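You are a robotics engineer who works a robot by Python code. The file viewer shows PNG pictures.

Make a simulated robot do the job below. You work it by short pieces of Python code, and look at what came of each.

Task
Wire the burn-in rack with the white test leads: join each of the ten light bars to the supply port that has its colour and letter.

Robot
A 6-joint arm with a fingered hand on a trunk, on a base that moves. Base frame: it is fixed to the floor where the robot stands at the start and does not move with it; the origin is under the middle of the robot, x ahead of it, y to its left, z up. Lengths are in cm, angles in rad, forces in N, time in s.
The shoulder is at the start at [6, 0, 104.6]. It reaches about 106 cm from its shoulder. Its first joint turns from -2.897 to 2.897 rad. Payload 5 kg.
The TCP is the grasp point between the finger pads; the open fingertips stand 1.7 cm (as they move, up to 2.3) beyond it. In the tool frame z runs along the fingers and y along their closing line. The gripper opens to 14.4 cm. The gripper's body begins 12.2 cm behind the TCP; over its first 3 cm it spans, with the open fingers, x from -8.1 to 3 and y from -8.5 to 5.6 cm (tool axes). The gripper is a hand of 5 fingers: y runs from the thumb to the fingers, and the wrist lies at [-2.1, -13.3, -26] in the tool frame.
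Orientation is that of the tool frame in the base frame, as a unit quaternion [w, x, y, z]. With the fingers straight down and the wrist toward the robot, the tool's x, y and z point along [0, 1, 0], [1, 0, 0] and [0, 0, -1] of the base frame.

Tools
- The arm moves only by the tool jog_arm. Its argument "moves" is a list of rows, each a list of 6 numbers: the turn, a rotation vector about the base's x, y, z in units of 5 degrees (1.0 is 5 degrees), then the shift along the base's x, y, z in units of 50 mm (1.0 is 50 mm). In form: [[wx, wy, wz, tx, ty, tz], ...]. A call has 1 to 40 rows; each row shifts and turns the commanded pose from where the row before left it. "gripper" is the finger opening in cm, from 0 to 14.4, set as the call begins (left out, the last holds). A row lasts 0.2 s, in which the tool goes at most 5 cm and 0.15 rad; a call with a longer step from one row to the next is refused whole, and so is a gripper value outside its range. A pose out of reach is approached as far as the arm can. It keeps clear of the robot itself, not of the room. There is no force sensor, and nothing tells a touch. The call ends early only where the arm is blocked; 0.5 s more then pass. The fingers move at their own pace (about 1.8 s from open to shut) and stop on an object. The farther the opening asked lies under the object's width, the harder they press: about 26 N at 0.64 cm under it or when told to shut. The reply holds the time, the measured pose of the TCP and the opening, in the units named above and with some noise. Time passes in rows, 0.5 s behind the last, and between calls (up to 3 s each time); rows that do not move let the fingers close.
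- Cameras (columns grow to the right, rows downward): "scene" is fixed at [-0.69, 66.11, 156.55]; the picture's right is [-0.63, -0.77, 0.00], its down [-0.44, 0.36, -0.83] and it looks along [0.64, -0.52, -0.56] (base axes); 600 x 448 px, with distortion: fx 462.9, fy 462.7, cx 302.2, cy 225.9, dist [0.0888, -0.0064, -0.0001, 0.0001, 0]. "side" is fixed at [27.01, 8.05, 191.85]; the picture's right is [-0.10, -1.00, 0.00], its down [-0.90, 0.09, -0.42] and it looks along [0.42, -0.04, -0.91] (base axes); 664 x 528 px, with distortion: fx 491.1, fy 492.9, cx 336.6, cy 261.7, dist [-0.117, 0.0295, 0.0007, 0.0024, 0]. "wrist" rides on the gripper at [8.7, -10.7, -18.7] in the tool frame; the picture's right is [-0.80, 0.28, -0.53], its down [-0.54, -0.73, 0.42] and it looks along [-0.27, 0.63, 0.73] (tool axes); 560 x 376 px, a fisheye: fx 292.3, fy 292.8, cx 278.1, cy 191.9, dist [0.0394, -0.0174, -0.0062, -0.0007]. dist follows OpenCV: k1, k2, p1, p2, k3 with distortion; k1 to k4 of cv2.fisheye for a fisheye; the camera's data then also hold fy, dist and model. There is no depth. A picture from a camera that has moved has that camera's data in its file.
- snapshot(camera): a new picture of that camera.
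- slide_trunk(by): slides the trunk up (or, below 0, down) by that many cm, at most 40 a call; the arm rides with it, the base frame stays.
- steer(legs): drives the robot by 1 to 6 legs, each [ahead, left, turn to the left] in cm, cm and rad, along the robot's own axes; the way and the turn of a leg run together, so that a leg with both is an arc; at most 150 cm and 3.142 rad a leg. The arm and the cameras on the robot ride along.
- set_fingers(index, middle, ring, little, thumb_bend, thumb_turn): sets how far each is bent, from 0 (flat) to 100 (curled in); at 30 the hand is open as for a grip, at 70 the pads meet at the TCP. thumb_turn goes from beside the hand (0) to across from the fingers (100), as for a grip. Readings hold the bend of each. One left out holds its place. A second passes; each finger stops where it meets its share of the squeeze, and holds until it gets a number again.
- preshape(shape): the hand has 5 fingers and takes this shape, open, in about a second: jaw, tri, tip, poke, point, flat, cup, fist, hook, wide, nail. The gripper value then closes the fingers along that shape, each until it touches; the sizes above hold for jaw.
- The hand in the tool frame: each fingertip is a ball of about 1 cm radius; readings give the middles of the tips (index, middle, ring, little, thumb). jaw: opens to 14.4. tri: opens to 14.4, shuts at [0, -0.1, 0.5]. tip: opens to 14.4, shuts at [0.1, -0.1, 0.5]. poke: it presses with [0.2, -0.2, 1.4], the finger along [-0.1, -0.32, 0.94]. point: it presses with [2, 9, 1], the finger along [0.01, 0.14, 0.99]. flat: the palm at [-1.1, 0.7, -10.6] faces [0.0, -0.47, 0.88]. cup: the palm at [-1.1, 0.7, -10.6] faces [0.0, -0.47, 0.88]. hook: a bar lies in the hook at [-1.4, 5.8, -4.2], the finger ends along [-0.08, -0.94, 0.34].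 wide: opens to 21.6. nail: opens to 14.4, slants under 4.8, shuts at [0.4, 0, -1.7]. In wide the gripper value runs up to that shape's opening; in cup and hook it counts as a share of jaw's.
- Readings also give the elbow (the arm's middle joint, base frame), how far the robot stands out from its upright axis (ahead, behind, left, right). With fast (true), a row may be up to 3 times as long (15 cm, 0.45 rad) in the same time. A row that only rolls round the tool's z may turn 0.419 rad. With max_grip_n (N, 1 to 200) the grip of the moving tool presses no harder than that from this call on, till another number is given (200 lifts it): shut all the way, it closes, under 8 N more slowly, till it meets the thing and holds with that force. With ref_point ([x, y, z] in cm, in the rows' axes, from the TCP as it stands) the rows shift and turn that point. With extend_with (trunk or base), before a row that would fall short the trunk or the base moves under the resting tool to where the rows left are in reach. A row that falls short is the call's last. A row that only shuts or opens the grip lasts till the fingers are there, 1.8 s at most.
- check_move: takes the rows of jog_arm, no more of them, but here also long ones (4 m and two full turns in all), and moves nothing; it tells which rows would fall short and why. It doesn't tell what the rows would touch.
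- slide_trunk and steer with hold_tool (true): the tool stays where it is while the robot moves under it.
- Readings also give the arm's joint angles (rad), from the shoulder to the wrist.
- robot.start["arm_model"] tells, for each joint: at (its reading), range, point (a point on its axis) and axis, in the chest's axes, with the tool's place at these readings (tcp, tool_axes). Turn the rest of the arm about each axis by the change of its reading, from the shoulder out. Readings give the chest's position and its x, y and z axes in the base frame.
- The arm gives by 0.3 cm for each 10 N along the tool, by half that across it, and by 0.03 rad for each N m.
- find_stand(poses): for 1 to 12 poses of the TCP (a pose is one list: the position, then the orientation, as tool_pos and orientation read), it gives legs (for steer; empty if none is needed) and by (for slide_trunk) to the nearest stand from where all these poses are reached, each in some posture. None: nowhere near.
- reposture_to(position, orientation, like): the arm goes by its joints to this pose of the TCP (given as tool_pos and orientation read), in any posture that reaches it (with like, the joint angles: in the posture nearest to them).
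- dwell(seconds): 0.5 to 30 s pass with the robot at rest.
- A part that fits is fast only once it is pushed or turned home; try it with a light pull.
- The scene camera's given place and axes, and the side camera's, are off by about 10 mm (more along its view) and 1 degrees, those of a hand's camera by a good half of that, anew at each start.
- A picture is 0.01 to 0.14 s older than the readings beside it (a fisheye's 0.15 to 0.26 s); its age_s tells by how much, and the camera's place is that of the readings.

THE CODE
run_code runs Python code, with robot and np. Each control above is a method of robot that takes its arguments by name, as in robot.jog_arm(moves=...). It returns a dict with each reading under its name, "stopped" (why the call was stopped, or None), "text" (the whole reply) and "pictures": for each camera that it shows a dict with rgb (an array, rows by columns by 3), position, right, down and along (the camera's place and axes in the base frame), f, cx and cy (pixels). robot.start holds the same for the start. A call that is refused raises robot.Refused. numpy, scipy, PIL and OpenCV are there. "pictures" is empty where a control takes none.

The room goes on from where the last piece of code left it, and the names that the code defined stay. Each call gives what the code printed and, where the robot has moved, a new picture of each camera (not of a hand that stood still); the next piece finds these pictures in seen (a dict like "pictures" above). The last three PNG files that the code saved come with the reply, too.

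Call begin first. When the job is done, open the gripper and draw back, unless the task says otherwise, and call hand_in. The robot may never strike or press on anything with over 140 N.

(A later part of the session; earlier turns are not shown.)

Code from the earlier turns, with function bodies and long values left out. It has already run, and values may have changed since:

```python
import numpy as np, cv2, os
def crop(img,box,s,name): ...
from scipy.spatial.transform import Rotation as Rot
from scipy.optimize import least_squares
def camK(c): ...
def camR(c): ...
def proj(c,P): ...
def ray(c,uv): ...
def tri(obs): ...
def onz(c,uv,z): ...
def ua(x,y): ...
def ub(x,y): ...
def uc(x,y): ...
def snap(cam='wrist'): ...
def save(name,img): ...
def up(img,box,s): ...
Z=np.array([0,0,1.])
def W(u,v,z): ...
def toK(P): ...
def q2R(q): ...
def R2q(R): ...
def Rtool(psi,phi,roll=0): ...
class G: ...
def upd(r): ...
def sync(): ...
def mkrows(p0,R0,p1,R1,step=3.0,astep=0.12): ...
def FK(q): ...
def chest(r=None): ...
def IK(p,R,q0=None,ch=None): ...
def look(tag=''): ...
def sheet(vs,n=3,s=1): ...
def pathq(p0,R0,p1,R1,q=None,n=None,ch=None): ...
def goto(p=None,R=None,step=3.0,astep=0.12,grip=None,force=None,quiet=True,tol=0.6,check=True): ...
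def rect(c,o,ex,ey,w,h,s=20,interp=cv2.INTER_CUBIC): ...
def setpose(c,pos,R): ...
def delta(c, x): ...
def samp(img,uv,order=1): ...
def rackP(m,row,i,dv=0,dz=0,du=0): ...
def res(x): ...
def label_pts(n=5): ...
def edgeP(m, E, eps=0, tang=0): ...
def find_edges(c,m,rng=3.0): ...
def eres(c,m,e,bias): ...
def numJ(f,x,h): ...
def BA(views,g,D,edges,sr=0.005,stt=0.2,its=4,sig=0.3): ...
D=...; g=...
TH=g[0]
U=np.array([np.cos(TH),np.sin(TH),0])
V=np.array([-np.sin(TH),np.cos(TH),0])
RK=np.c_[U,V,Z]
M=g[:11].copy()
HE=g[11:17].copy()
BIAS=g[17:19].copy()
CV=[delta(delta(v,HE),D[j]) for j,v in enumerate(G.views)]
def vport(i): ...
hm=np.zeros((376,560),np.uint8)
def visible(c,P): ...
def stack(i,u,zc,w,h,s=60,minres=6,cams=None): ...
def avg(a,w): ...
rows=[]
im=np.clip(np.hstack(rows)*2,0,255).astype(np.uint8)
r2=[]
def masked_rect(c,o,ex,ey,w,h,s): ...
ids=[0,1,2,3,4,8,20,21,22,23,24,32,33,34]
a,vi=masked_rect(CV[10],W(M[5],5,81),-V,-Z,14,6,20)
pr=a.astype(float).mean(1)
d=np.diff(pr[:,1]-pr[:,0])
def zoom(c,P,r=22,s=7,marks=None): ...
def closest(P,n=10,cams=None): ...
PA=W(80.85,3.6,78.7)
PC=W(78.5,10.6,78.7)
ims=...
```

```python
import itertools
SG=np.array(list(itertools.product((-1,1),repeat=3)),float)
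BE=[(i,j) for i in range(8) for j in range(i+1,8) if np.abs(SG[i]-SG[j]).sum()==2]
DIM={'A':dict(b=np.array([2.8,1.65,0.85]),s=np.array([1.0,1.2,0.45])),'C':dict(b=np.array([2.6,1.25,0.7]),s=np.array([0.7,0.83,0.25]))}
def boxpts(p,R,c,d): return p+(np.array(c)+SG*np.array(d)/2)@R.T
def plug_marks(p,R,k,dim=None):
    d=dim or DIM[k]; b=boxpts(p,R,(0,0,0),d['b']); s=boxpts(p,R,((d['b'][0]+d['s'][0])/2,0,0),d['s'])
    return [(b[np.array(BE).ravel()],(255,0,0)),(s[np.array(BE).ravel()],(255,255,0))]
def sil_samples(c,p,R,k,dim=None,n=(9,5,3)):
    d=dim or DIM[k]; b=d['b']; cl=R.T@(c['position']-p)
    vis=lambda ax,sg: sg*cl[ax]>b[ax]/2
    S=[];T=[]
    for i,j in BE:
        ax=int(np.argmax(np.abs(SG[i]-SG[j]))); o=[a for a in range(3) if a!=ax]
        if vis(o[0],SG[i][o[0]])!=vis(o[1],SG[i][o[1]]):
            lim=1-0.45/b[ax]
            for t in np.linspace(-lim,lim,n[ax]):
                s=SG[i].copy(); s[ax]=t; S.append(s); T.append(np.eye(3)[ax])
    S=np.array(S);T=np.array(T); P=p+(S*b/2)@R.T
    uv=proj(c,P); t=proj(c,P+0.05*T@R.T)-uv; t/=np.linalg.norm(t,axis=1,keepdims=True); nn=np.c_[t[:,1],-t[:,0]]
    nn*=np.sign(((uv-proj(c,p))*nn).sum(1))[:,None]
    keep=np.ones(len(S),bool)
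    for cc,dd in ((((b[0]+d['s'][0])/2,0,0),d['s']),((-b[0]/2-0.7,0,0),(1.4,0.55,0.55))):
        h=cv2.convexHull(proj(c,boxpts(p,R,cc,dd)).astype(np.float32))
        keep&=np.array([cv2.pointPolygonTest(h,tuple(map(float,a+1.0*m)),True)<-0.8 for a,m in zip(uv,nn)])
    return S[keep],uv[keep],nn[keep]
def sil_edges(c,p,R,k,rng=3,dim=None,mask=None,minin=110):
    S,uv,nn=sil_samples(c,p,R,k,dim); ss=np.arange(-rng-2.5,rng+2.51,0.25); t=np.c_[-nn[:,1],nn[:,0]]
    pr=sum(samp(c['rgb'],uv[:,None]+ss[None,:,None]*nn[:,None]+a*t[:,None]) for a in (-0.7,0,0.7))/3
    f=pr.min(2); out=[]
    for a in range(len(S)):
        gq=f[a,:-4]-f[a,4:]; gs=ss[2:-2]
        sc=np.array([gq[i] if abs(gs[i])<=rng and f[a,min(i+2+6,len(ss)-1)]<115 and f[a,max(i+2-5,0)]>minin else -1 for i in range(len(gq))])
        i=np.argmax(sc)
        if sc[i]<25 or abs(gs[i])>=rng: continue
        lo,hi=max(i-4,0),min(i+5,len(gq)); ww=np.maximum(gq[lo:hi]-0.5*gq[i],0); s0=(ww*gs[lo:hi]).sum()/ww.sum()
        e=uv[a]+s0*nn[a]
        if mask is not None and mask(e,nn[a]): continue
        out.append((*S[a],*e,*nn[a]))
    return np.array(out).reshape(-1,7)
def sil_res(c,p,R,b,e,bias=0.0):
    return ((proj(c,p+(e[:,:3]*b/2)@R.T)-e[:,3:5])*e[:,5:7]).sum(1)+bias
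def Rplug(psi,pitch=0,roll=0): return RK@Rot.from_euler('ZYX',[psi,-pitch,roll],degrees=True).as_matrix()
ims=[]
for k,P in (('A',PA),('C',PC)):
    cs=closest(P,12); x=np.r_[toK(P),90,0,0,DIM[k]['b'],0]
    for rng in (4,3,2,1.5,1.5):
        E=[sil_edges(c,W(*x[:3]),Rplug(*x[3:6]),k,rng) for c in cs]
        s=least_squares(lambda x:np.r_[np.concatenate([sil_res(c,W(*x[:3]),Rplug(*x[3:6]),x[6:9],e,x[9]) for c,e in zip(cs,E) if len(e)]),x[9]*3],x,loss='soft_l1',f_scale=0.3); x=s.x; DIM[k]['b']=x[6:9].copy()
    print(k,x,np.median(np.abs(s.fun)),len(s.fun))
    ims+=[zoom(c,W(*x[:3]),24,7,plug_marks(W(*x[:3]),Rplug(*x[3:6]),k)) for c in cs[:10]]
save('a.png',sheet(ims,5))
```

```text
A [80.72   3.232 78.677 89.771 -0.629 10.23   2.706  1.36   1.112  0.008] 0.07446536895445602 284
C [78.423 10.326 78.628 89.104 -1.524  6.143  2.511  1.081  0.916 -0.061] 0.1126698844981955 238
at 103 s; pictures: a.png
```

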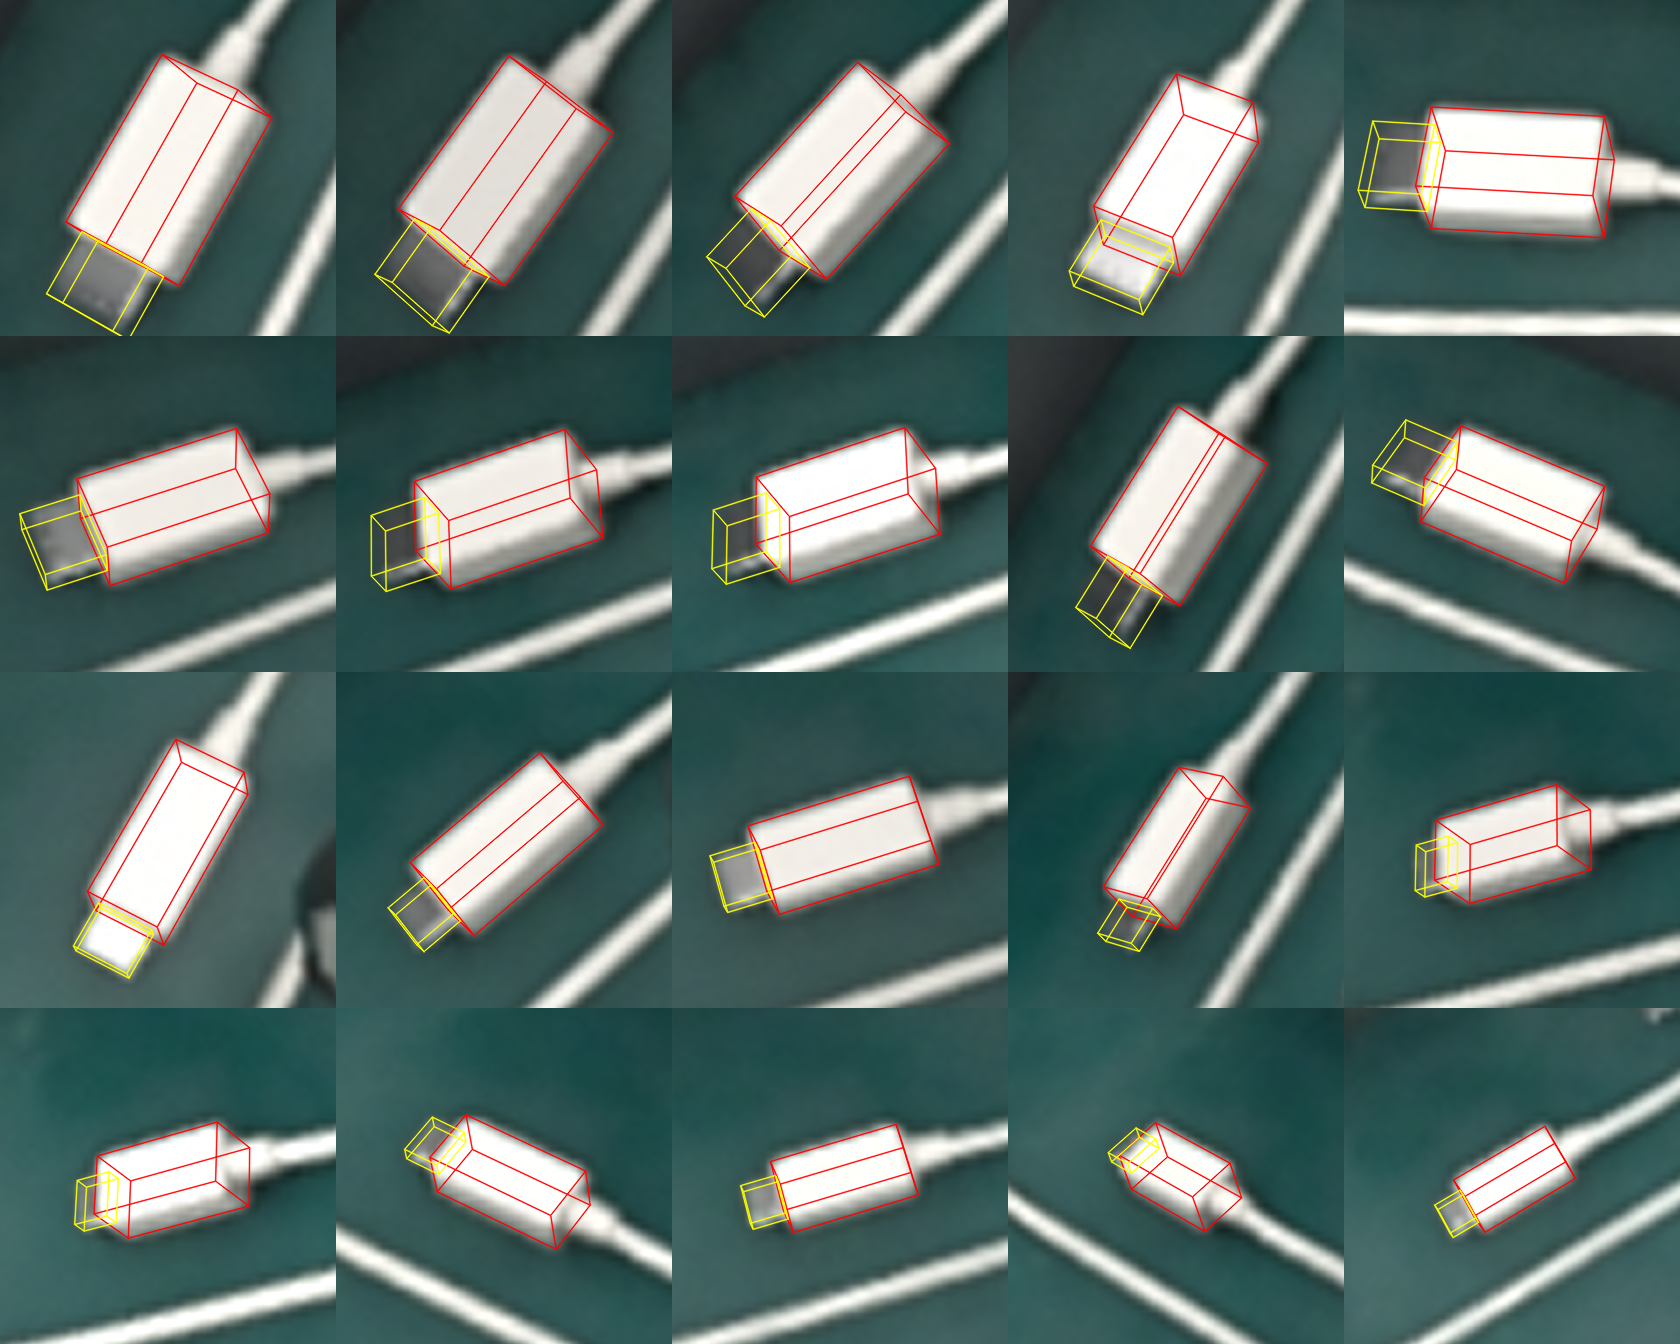

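```python
ims=[]
for k,P in (('A',PA),('C',PC)):
    cs=closest(P,12); x=np.r_[toK(P),90,0,0,DIM[k]['b'],0]
    x[:3]={'A':(80.72,3.23,78.68),'C':(78.42,10.33,78.63)}[k]; x[6:9]={'A':(2.7,1.53,0.85),'C':(2.5,1.17,0.8)}[k]; DIM[k]['b']=x[6:9].copy()
    for rng in (2,1.5,1.5):
        E=[sil_edges(c,W(*x[:3]),Rplug(*x[3:6]),k,rng) for c in cs]
        s=least_squares(lambda x:np.r_[np.concatenate([sil_res(c,W(*x[:3]),Rplug(*x[3:6]),x[6:9],e,x[9]) for c,e in zip(cs,E) if len(e)]),x[9]*30,x[5]*10],x,loss='soft_l1',f_scale=0.3); x=s.x; DIM[k]['b']=x[6:9].copy()
    print(k,x,np.median(np.abs(s.fun)),len(s.fun))
    p=W(*x[:3]);R=Rplug(*x[3:6]); hs=DIM[k]['s'][2]
    for zz in (hs/2,DIM[k]['b'][2]/2):
        A=[rect(c,p+R@np.array([3,1.25,zz]),-R[:,0],-R[:,1],6.5,2.5,100).astype(float) for c in cs[:6]]
        im=np.mean(A,0).astype(np.uint8)
        for a in range(0,650,50): im[:8,a]=(255,255,0)
        ims.append(im)
save('a.png',sheet(ims,2))
def localize(c,sr=0.002,stt=0.07,verbose=False):
    c0=delta(c,HE); d=np.zeros(6); pw=np.r_[[1/sr]*3,[1/stt]*3]; n=0;mad=0
    for rng in (3,1.5):
        e=find_edges(delta(c0,d),M,rng); n=len(e[0])
        if n<8: break
        for it in range(3):
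            r0,J=numJ(lambda x:eres(delta(c0,x),M,e,BIAS),d,np.full(6,1e-5)); w=1/(1+(r0/0.5)**2)/0.35**2
            d=d-np.linalg.solve(J.T@(J*w[:,None])+np.diag(pw**2),J.T@(w*r0)+pw**2*d)
        mad=1.48*np.median(np.abs(r0))
    c1=delta(c0,d); c1['n']=n; c1['mad']=mad; c1['d']=d
    # tool pose that goes with this camera pose
    c1['TR']=camR(c1).T@CAM_R; c1['Tp']=c1['position']-c1['TR']@CAM_p
    if verbose: print('loc n',n,'mad',round(mad,2),'tcp',toK(c1['Tp']),'-read',toK(c1['Tp']-c['tp']),'-cmd',toK(c1['Tp']-c.get('cp',c['tp'])))
    return c1
# mean camera pose in the tool frame
CAM_p=np.mean([c['tR'].T@(c['position']-c['tp']) for c in CV],0); CAM_R=Rot.from_matrix([camR(c)@c['tR'] for c in CV]).mean().as_matrix()
print(CAM_p,CAM_R)
print('scatter of tool_pos reading',np.std([toK(c['position']-(camR(c).T@CAM_R)@CAM_p-c['tp']) for c in CV],0))
def look(tag=''):
    r=robot.snapshot(camera='wrist'); c=dict(r['pictures']['wrist']); c['tag']=tag
    c['tp']=G.p.copy();c['tR']=G.R.copy();c['cp']=G.cp.copy();c['cR']=G.cR.copy();c['q']=np.array(G.last['joint angles']);c['tips']=np.array(G.last['fingertips']);c['gw']=G.last['grip_width']
    c['id']=len(G.views); G.views.append(c); return c
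def circ(P,c,r):
    d=P-c['position']; d/=np.linalg.norm(d); a=np.cross(d,[0,0,1.]);a/=np.linalg.norm(a);b=np.cross(d,a); t=np.linspace(0,2*np.pi,25)
    pts=P+r*(np.outer(np.cos(t),a)+np.outer(np.sin(t),b)); return np.repeat(pts,2,0)[1:-1]
def tip_marks(c,r=1.0): return [(circ(c['Tp']+c['TR']@c['tips'][i],c,r),(0,255,255)) for i in (0,4)]
c=localize(G.views[29],verbose=True); save('b.png',zoom(c,c['Tp'],75,7,tip_marks(c)))
```

```text
A [80.725  3.232 78.666 89.761 -0.702  0.002  2.694  1.49   0.94   0.   ] 0.0941099178206426 290
C [78.423 10.328 78.627 89.024 -1.441  0.002  2.485  1.129  0.85  -0.   ] 0.12508004158764352 246
[  9.283 -10.046 -18.376] [[-0.796  0.277 -0.538]
 [-0.541 -0.725  0.427]
 [-0.272  0.631  0.727]]
scatter of tool_pos reading [0.068 0.064 0.081]
loc n 21 mad 0.1 tcp [ 77.038 -50.302  91.825] -read [-0.065  0.065 -0.095] -cmd [-0.065  0.065 -0.095]
at 103 s; pictures: a.png, b.png
```

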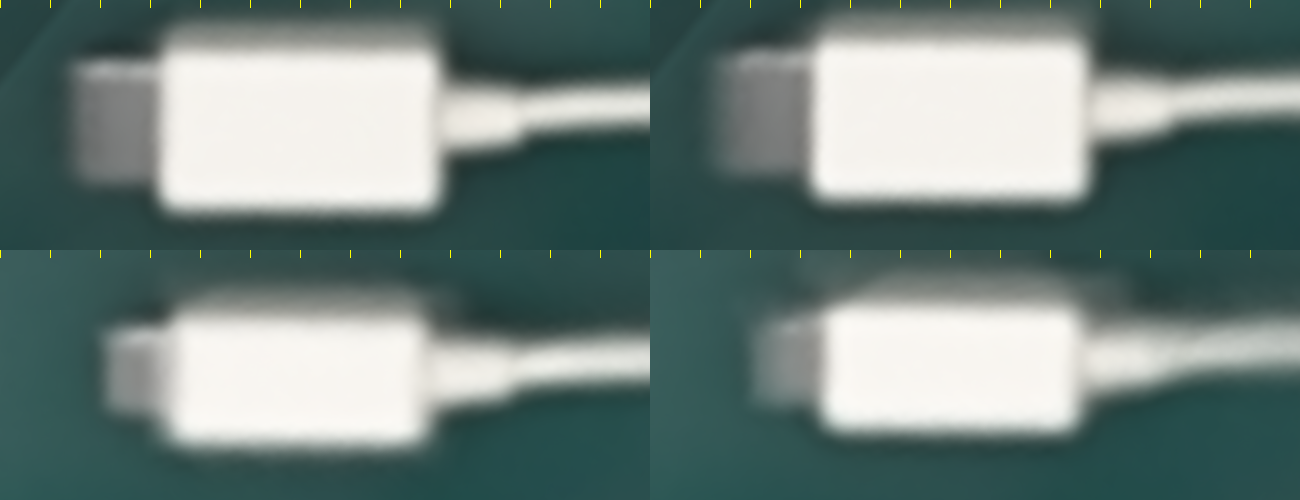

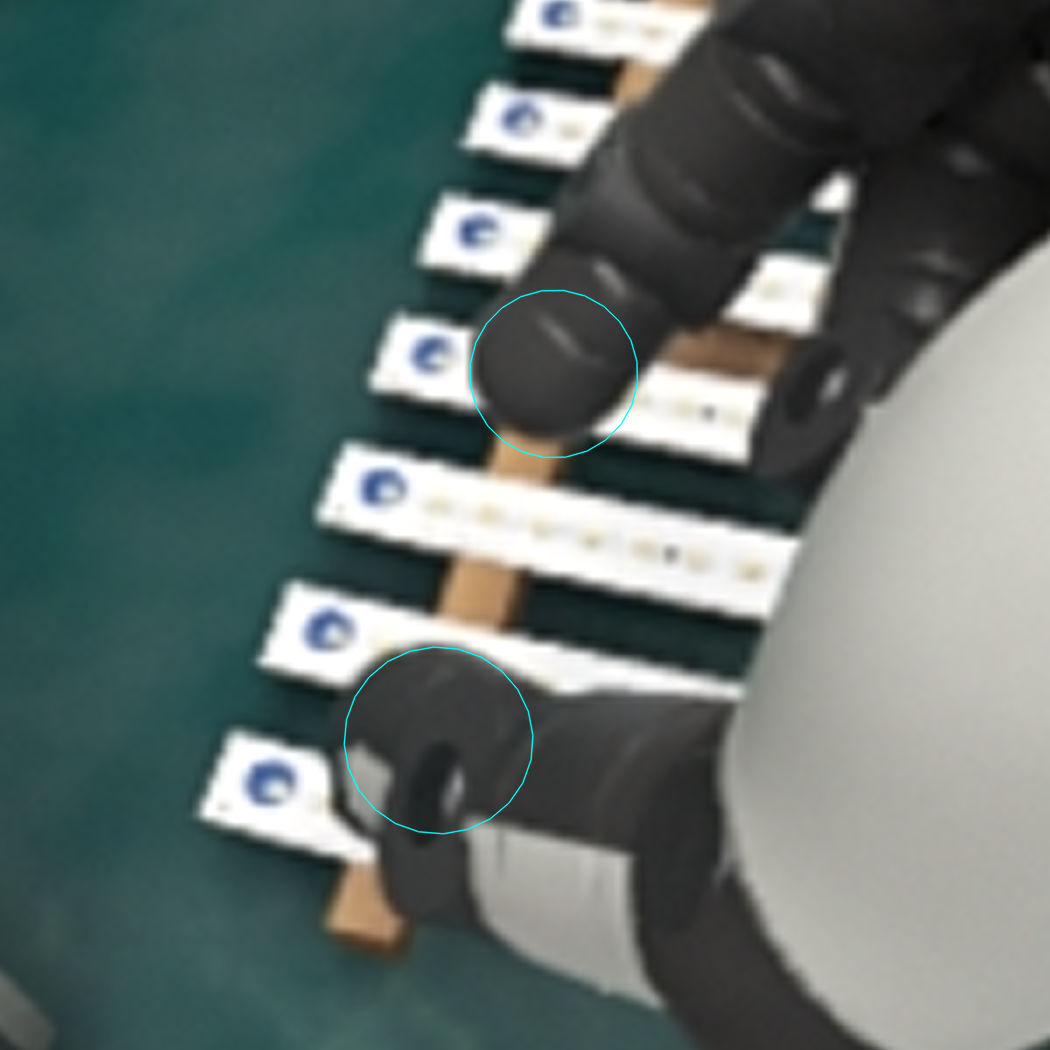

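```python
DIM['A']['s']=np.array([0.95,1.2,0.45]); DIM['C']['s']=np.array([0.7,0.83,0.26])
TIP={'A':2.3,'C':1.95}; ZC={'A':78.67,'C':78.62}; ZT=78.17
def fitplug(cs,k,x0,sig=(9,9,0.03,99,1,0.5),rngs=(5,3,2,1.5),mask=None):
    x=np.array(x0,float); xp=x.copy(); sig=np.array(sig,float)
    for rng in rngs:
        E=[sil_edges(c,W(*x[:3]),Rplug(*x[3:6]),k,rng,mask=mask) for c in cs]
        if sum(len(e) for e in E)<5: return x,0,9
        f=lambda x:np.concatenate([sil_res(c,W(*x[:3]),Rplug(*x[3:6]),DIM[k]['b'],e) for c,e in zip(cs,E) if len(e)])
        for it in range(4):
            r0,J=numJ(f,x,np.full(6,1e-4)); w=1/(1+(r0/max(0.3,rng/4))**2)/0.3**2
            x=x-np.linalg.solve(J.T@(J*w[:,None])+np.diag(1/sig**2),J.T@(w*r0)+(x-xp)/sig**2)
    return x,len(r0),1.48*np.median(np.abs(r0))
def topview(cs,u0=87,u1=48,v0=26,v1=-50,z=78.6,s=20):
    best=None
    xs=(np.arange(int((v0-v1)*s))+.5)/s; ys=(np.arange(int((u0-u1)*s))+.5)/s; X,Y=np.meshgrid(xs,ys)
    P=W(u0,v0,z)-X.reshape(-1,1)*V-Y.reshape(-1,1)*U
    for c in cs:
        a=rect(c,W(u0,v0,z),-V,-U,v0-v1,u0-u1,s); d=np.linalg.norm(P-c['position'],axis=1)
        sc=np.where(visible(c,P),(c['position'][2]-z)/d**2,0).reshape(X.shape)
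        if best is None: best=sc; im=a*(sc>0)[...,None].astype(np.uint8)
        else: m=sc>best; im[m]=a[m]; best=np.maximum(best,sc)
    im=np.ascontiguousarray(im)
    for v in range(int(np.ceil(v1/5))*5,int(v0)+1,5):
        x=int((v0-v)*s); cv2.line(im,(x,0),(x,8),(255,255,0)); cv2.putText(im,str(v),(x-10,22),0,0.45,(255,255,0))
    for u in range(int(np.ceil(u1/5))*5,int(u0)+1,5):
        y=int((u0-u)*s); cv2.line(im,(0,y),(8,y),(255,255,0)); cv2.putText(im,str(u),(10,y+4),0,0.45,(255,255,0))
    return im
cs=[]
for psi,phi,P in [(90,10,(64,-2,92)),(70,10,(64,-22,90)),(70,10,(64,-44,90))]:
    goto(W(*P),Rtool(psi,phi),quiet=False); cs.append(localize(look(),verbose=True))
CV2=cs
save('a.png',topview(cs+[CV[0]]))
```

```text
at [63.805 -1.809 91.87 ] err [-0.195  0.191 -0.13 ] ang [-0.014 -0.533 -0.491] q [ 0.129 -0.264  0.     2.044  0.077  0.853 -0.424]
loc n 97 mad 0.26 tcp [64.117 -1.943 92.   ] -read [ 0.312 -0.134  0.13 ] -cmd [ 0.117  0.057 -0.   ]
at [ 64.101 -21.855  90.08 ] err [0.101 0.145 0.08 ] ang [ 0.062 -0.046 -0.249] q [ 0.525 -0.15   0.     1.983  0.138  0.826 -0.503]
loc n 208 mad 0.22 tcp [ 64.135 -21.706  90.006] -read [ 0.034  0.149 -0.074] -cmd [0.135 0.294 0.006]
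at [ 63.959 -43.657  89.85 ] err [-0.041  0.343 -0.15 ] ang [-0.4    0.099 -0.251] q [ 0.892  0.237  0.     1.543  0.265  1.065 -0.988]
loc n 145 mad 0.15 tcp [ 63.933 -43.861  89.973] -read [-0.026 -0.205  0.123] -cmd [-0.067  0.139 -0.027]
at 109 s; pictures: scene, wrist, side, a.png
```

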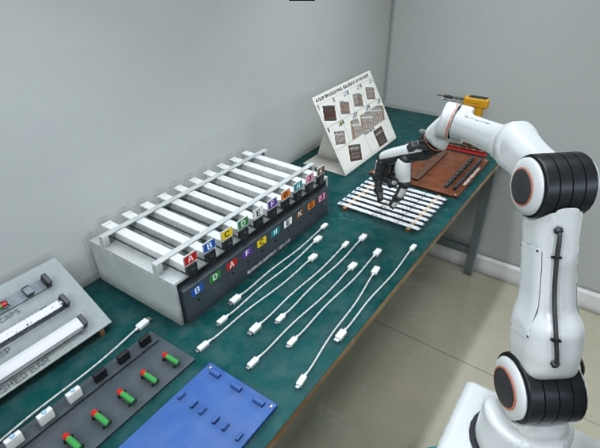

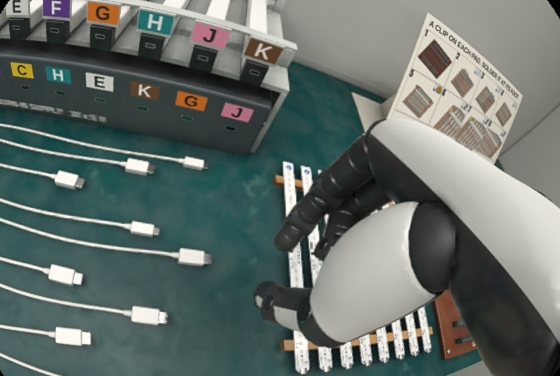

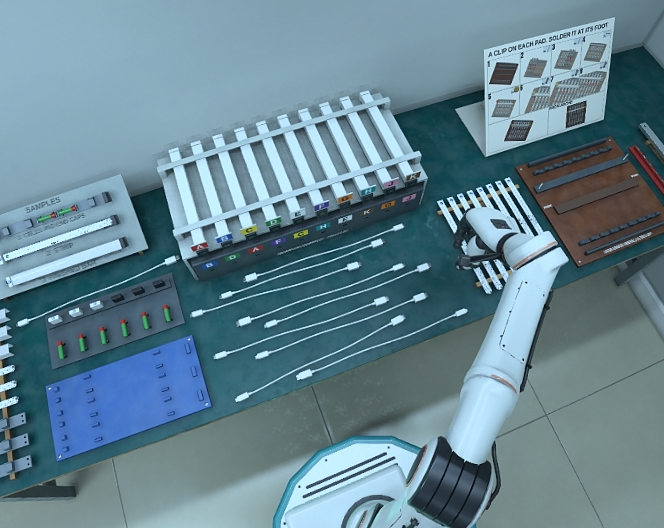

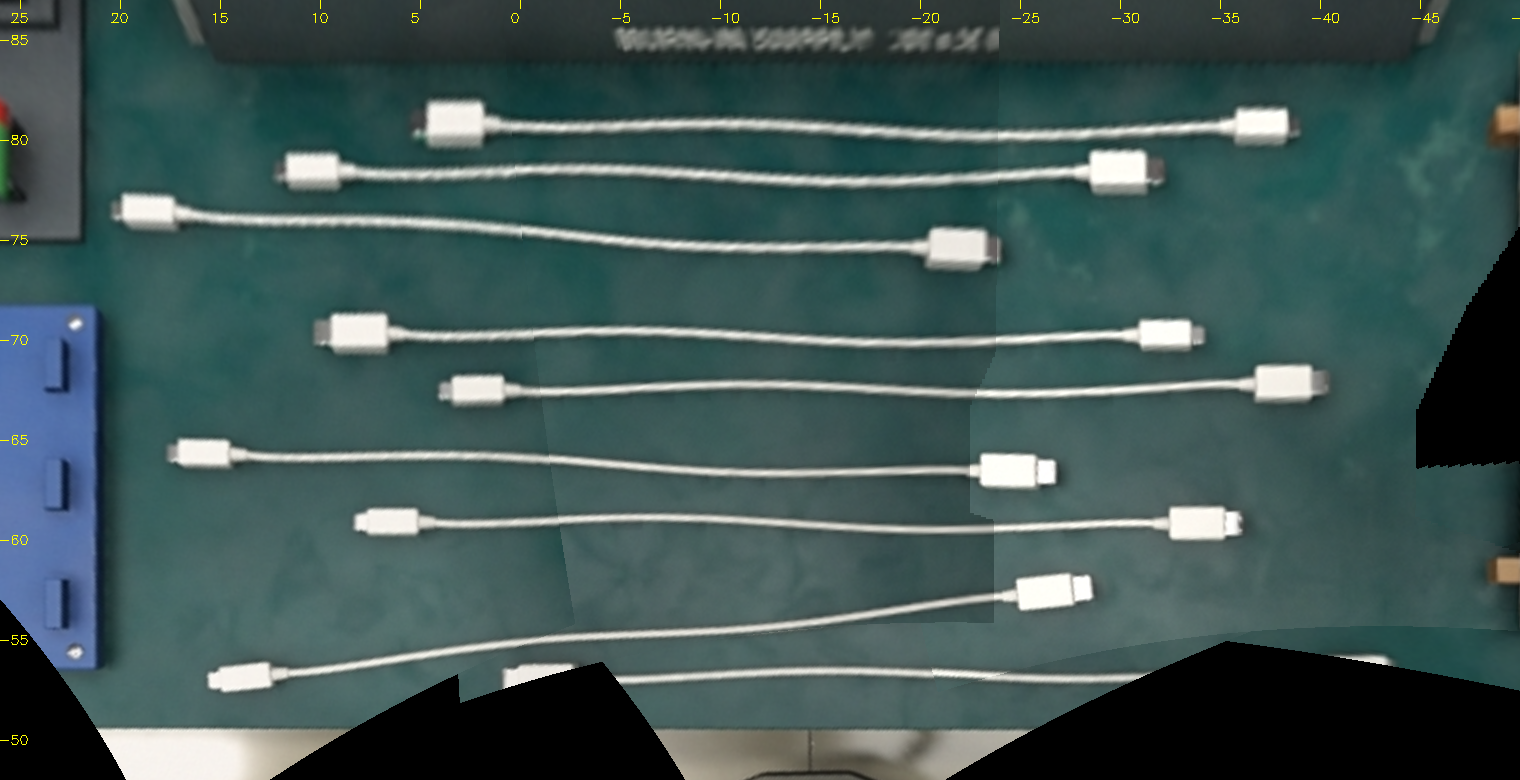

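```python
def simq(seq,q=None,ch=None,p=None,R=None,verbose=True):
    p=G.cp if p is None else p;R=G.cR if R is None else R;q=np.array(G.last['joint angles'] if q is None else q); ok=True
    for P,Rn in seq:
        Q,E,m=pathq(p,R,P,Rn,q,ch=ch); q=Q[-1]; p,R=P,Rn
        if verbose: print(toK(P),q,'E %.2f marg %.2f q6min %.2f'%(E,m,np.abs(Q[:,5]).min()),'wrist',toK(P+Rn@np.array([-2.1,-13.3,-26])))
        ok&=E<0.05 and m>0.05 and np.abs(Q[:,5]).min()>0.15
    return ok
def chk(seq):
    p,R=G.cp,G.cR; rows=[]
    for P,Rn in seq:
        rows+=mkrows(p,R,P,Rn,15,0.45); p,R=P,Rn
    return robot.check_move(moves=rows)['text']
for phi in (40,30):
    seq=[(W(62,-32,96),Rtool(0,25)),(W(61,-34,92),Rtool(-90,phi)),(W(61,-34,79.3),Rtool(-90,phi)),(W(64,-36,85),Rtool(-90,phi)),(W(74,-40.7,84),Rtool(0,phi)),(W(82.6,-40.7,83.6),Rtool(0,phi))]
    simq(seq); print(chk(seq))
x7,n,mad=fitplug([CV2[2],CV2[1]],'A',[60.9,-33.9,ZC['A'],-90,0,0]); print(x7,n,mad)
```

```text
[ 62. -32.  96.] [ 0.416 -0.227  0.     1.971 -0.869  0.993  1.34 ] E 0.00 marg 0.59 q6min 0.69 wrist [ 49.109 -18.7   118.677]
[ 61. -34.  92.] [ 0.208  0.474  0.     1.331 -1.683  2.481  2.185] E 0.00 marg 0.38 q6min 1.06 wrist [ 74.3   -15.679 110.567]
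[ 61.  -34.   79.3] [ 0.208  0.576  0.     1.494 -1.401  2.123  2.599] E 0.00 marg 0.40 q6min 2.12 wrist [ 74.3   -15.679  97.867]
[ 64. -36.  85.] [ 0.23   0.618  0.     1.282 -1.558  2.318  2.35 ] E 0.00 marg 0.48 q6min 2.18 wrist [ 77.3   -17.679 103.567]
[ 74.  -40.7  84. ] [ 0.534  0.167  0.     1.958 -1.218  0.356  2.19 ] E 0.00 marg 0.54 q6min 0.36 wrist [ 55.679 -27.4   102.567]
[ 82.6 -40.7  83.6] [ 0.457  0.368  0.     1.697 -1.148  0.457  2.103] E 0.00 marg 0.69 q6min 0.39 wrist [ 64.279 -27.4   102.167]
every row is in reach
fingertips at the last pose, as now bent (base frame): [[91.2, -20.2, 83.1], [85.0, -18.8, 87.9], [82.5, -18.9, 87.3], [80.7, -19.2, 87.0], [89.8, -15.4, 83.2]]
[ 62. -32.  96.] [ 0.416 -0.227  0.     1.971 -0.869  0.993  1.34 ] E 0.00 marg 0.59 q6min 0.69 wrist [ 49.109 -18.7   118.677]
[ 61. -34.  92.] [ 0.264  0.488  0.     1.239 -1.64   2.557  1.976] E 0.00 marg 0.30 q6min 1.08 wrist [ 74.3   -19.181 113.467]
[ 61.  -34.   79.3] [ 0.264  0.566  0.     1.435 -1.31   2.143  2.421] E 0.00 marg 0.41 q6min 2.14 wrist [ 74.3   -19.181 100.767]
[ 64. -36.  85.] [ 0.283  0.625  0.     1.198 -1.493  2.375  2.155] E 0.00 marg 0.49 q6min 2.21 wrist [ 77.3   -21.181 106.467]
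[ 74.  -40.7  84. ] [ 0.5    0.214  0.     1.821 -0.958  0.589  1.722] E 0.00 marg 0.60 q6min 0.59 wrist [ 59.181 -27.4   105.467]
[ 82.6 -40.7  83.6] [ 0.431  0.425  0.     1.539 -0.95   0.698  1.682] E 0.00 marg 0.83 q6min 0.62 wrist [ 67.781 -27.4   105.067]
every row is in reach
fingertips at the last pose, as now bent (base frame): [[91.1, -20.2, 83.0], [85.9, -18.6, 88.8], [83.3, -18.7, 88.6], [81.4, -19.0, 88.6], [89.8, -15.4, 83.2]]
[ 60.82  -33.886  78.668 -89.937   0.208   0.005] 26 0.1045816793887577
at 109 s; pictures: scene, wrist, side
```

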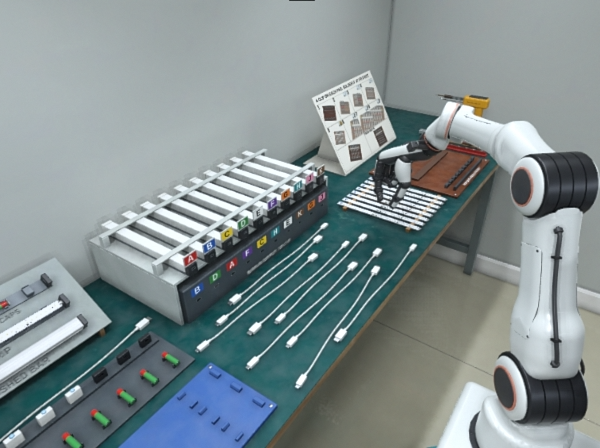

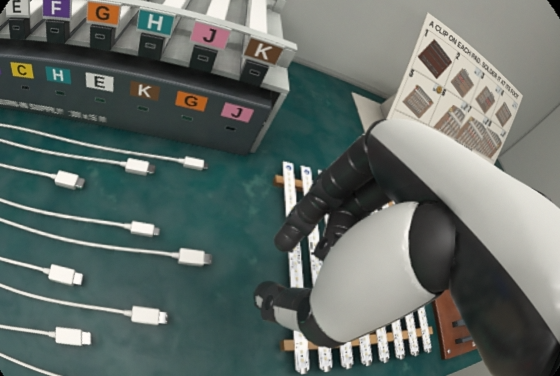

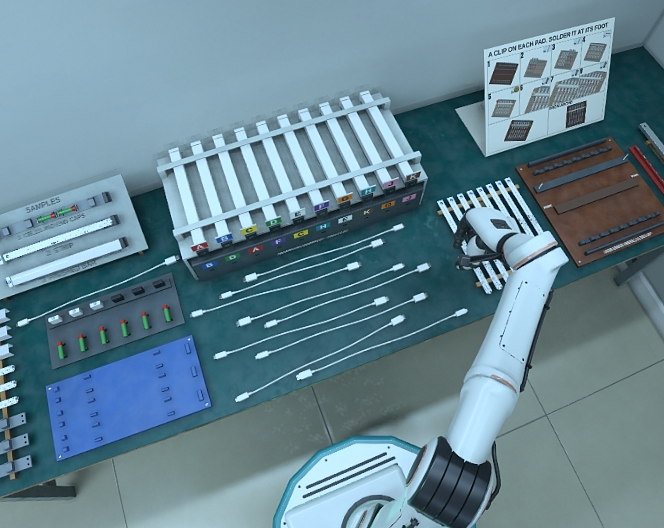

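```python
PHI=38
def grasp_pose(x,k,phi=None,back=0.2,h=1.0):
    # fingertip-middle midpoint (tool z=0.5) at height h over the table, 'back' cm behind the body's centre
    R=Rtool(x[3],PHI if phi is None else phi); a=Rplug(x[3])[:,0]
    mid=W(x[0],x[1],ZT+h)-back*a
    return mid-R@np.array([0.03,-0.07,0.5]),R
goto(W(62,-32,96),Rtool(0,25))
P,R=grasp_pose(x7,'A')
goto(P+12*Z,R,grip=2.8); goto(P+4*Z,R,quiet=False)
c=localize(look(),verbose=True)
x,n,mad=fitplug([c],'A',x7); print(x,n,mad,G.last['fingertips'])
save('a.png',zoom(c,c['Tp'],75,7,tip_marks(c)+plug_marks(W(*x[:3]),Rplug(*x[3:6]),'A')))
sc=snap('scene');sd=snap('side')
save('b.png',np.hstack([zoom(sc,G.p+8*Z,90,4),zoom(sd,G.p+8*Z,90,4)]))
```

```text
at [ 60.719 -33.351  83.67 ] err [-0.03   0.003  0.124] ang [-0.142  0.345 -0.357] q [ 0.208  0.52   0.     1.457 -1.459  2.244  2.454]
loc n 0 mad 0 tcp [ 60.812 -33.342  83.641] -read [ 0.093  0.01  -0.029] -cmd [0.062 0.012 0.096]
[ 61.014 -34.044  78.668 -91.493   0.208   0.005] 8 0.14607219147239264 [[-0.01, 2.32, 0.58], [-1.29, -0.68, -6.65], [-3.5, -0.94, -7.72], [-5.13, -1.24, -8.76], [0.04, -2.48, 0.5]]
at 117 s; pictures: scene, wrist, side, a.png, b.png
```

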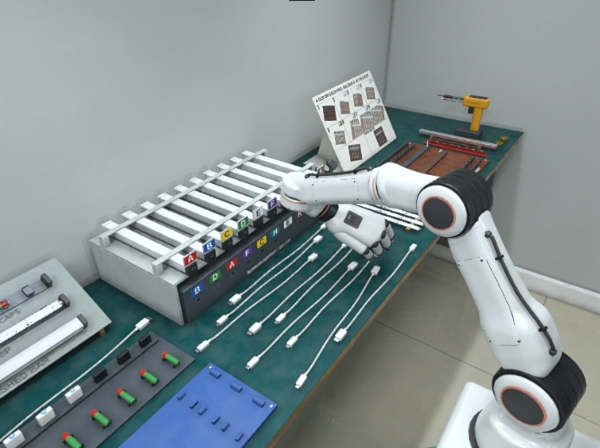

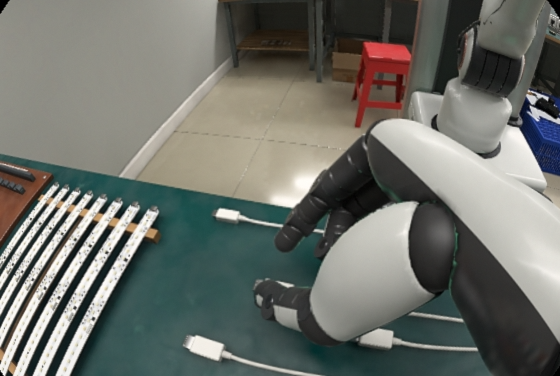

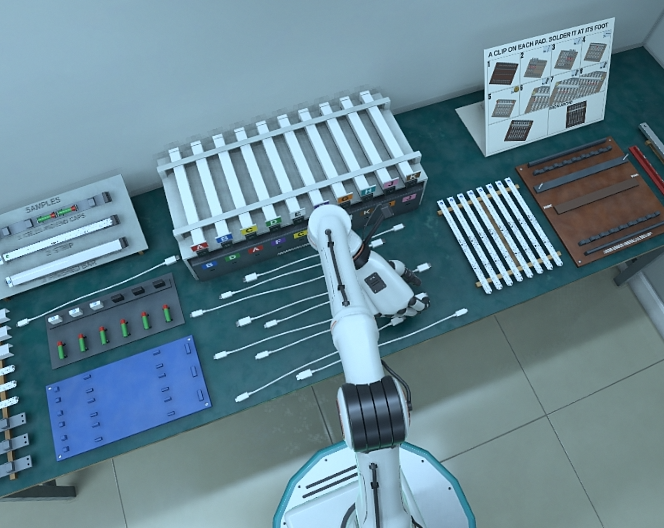

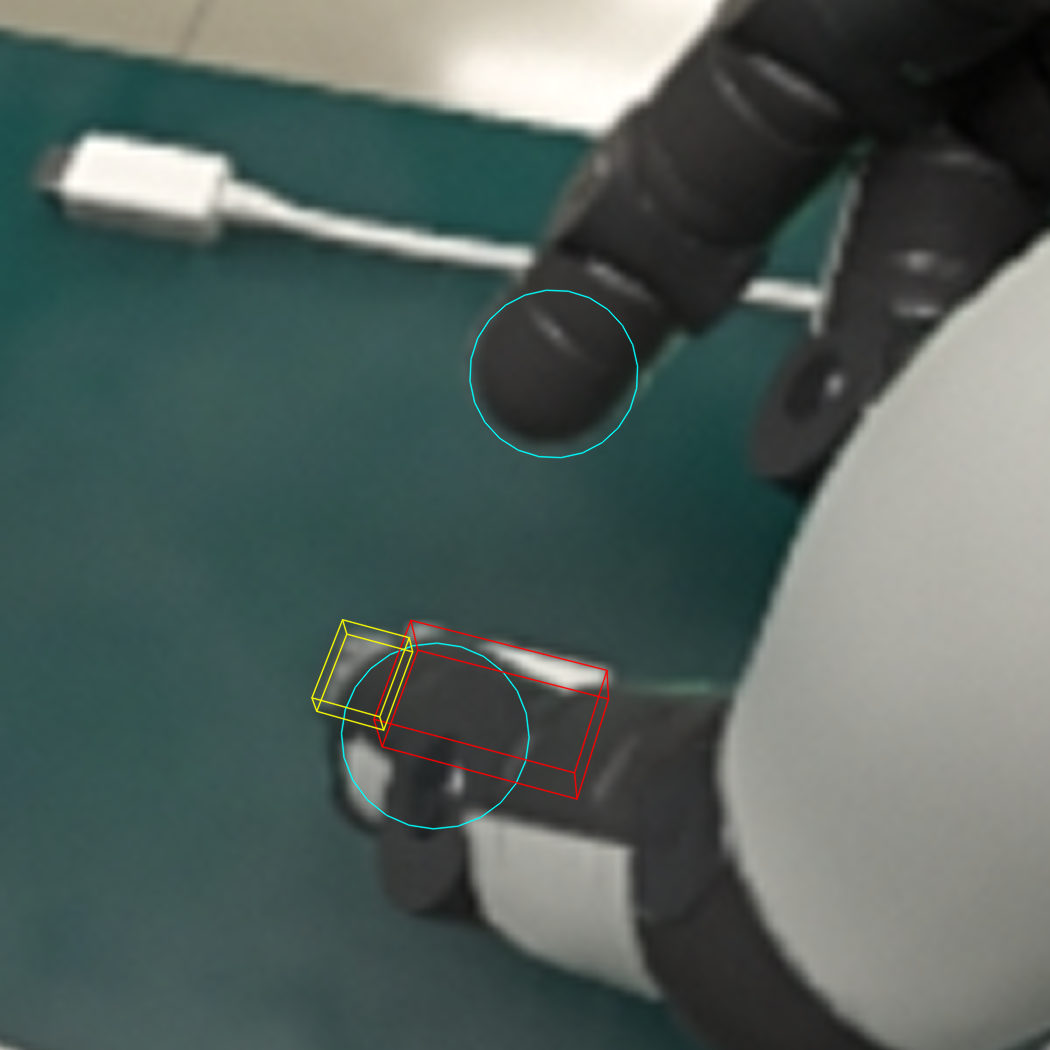

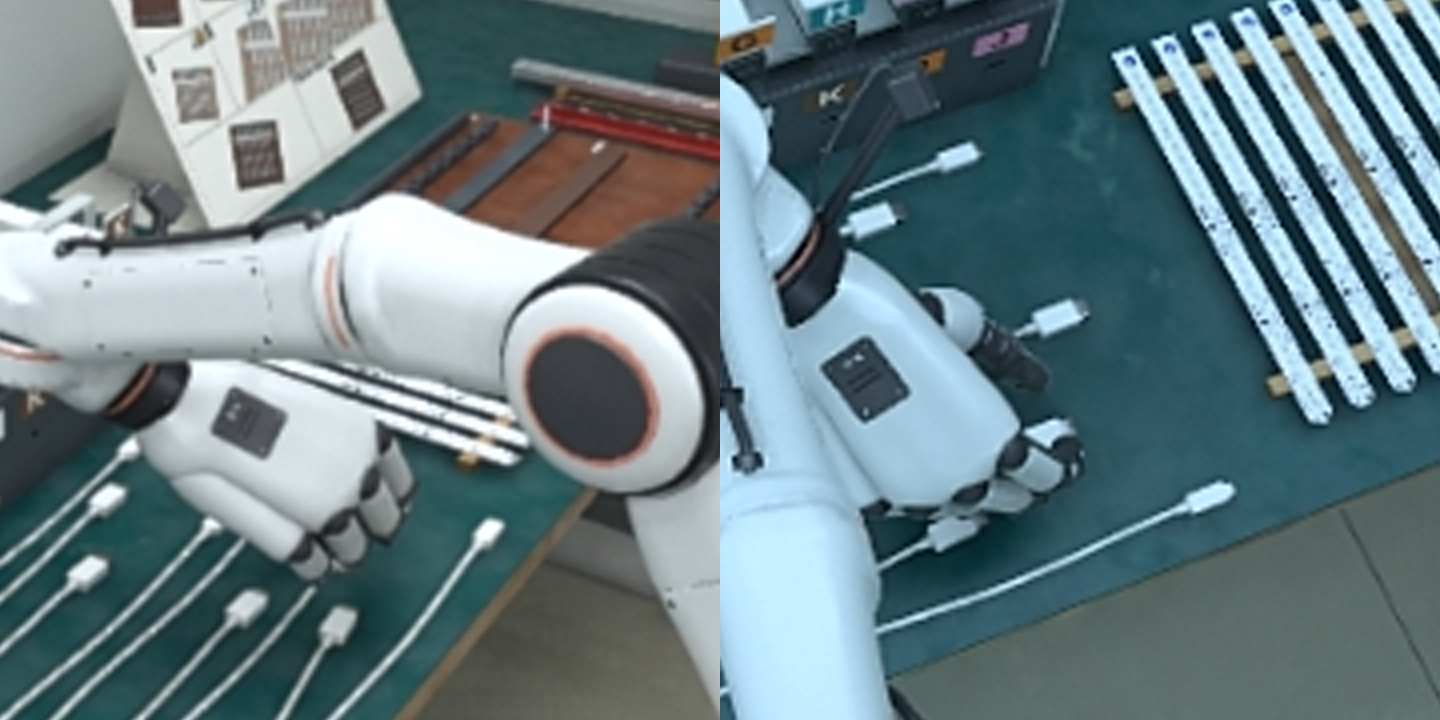

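```python
def camcmd(c):
    d=setpose(c,c['cp']+c['cR']@CAM_p,CAM_R@c['cR'].T); d['Tp']=c['cp'];d['TR']=c['cR']; return d
ims=[]
for h in (2.0,1.5,1.2,1.0,0.85,0.7):
    P,R=grasp_pose(x7,'A',h=h); goto(P,R,step=1)
    c=look(); cc=camcmd(c)
    x,n,mad=fitplug([cc],'A',x7,sig=(9,9,0.01,9,0.3,0.3)); print(h,'read-cmd',toK(G.p-G.cp),'plug',x[:4]-x7[:4],n,round(mad,2),c['tips'][[0,4]].ravel())
    ims.append(zoom(cc,cc['Tp'],45,6,tip_marks(cc)+plug_marks(W(*x[:3]),Rplug(*x[3:6]),'A')[:1]))
save('a.png',sheet(ims,3))
sc=snap('scene');sd=snap('side')
save('b.png',np.hstack([zoom(sc,G.p+8*Z,90,4),zoom(sd,G.p+8*Z,90,4)]))
```

```text
2.0 read-cmd [ 0.057 -0.02   0.014] plug [ 0.218 -0.149 -0.     2.921] 12 0.32 [-0.01  2.32  0.58  0.04 -2.48  0.5 ]
1.5 read-cmd [-0.058  0.093  0.044] plug [ 0.086 -0.212 -0.     0.098] 14 0.11 [-0.01  2.32  0.58  0.04 -2.48  0.5 ]
1.2 read-cmd [-0.16   0.058 -0.016] plug [-0.047 -0.307 -0.     0.927] 12 0.44 [-0.01  2.32  0.58  0.04 -2.48  0.5 ]
1.0 read-cmd [-0.077  0.139  0.284] plug [-0.098 -0.341  0.     1.02 ] 12 0.25 [-0.01  2.32  0.58  0.1  -2.49  0.36]
0.85 read-cmd [-0.028  0.127  0.414] plug [-0.103 -0.354  0.     1.135] 11 0.29 [-0.01  2.32  0.58  0.19 -2.33  0.39]
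0.7 read-cmd [-0.035  0.139  0.564] plug [-0.015 -0.309 -0.     1.621] 12 0.24 [-0.01  2.32  0.58  0.19 -2.33  0.39]
at 121 s; pictures: scene, wrist, side, a.png, b.png
```

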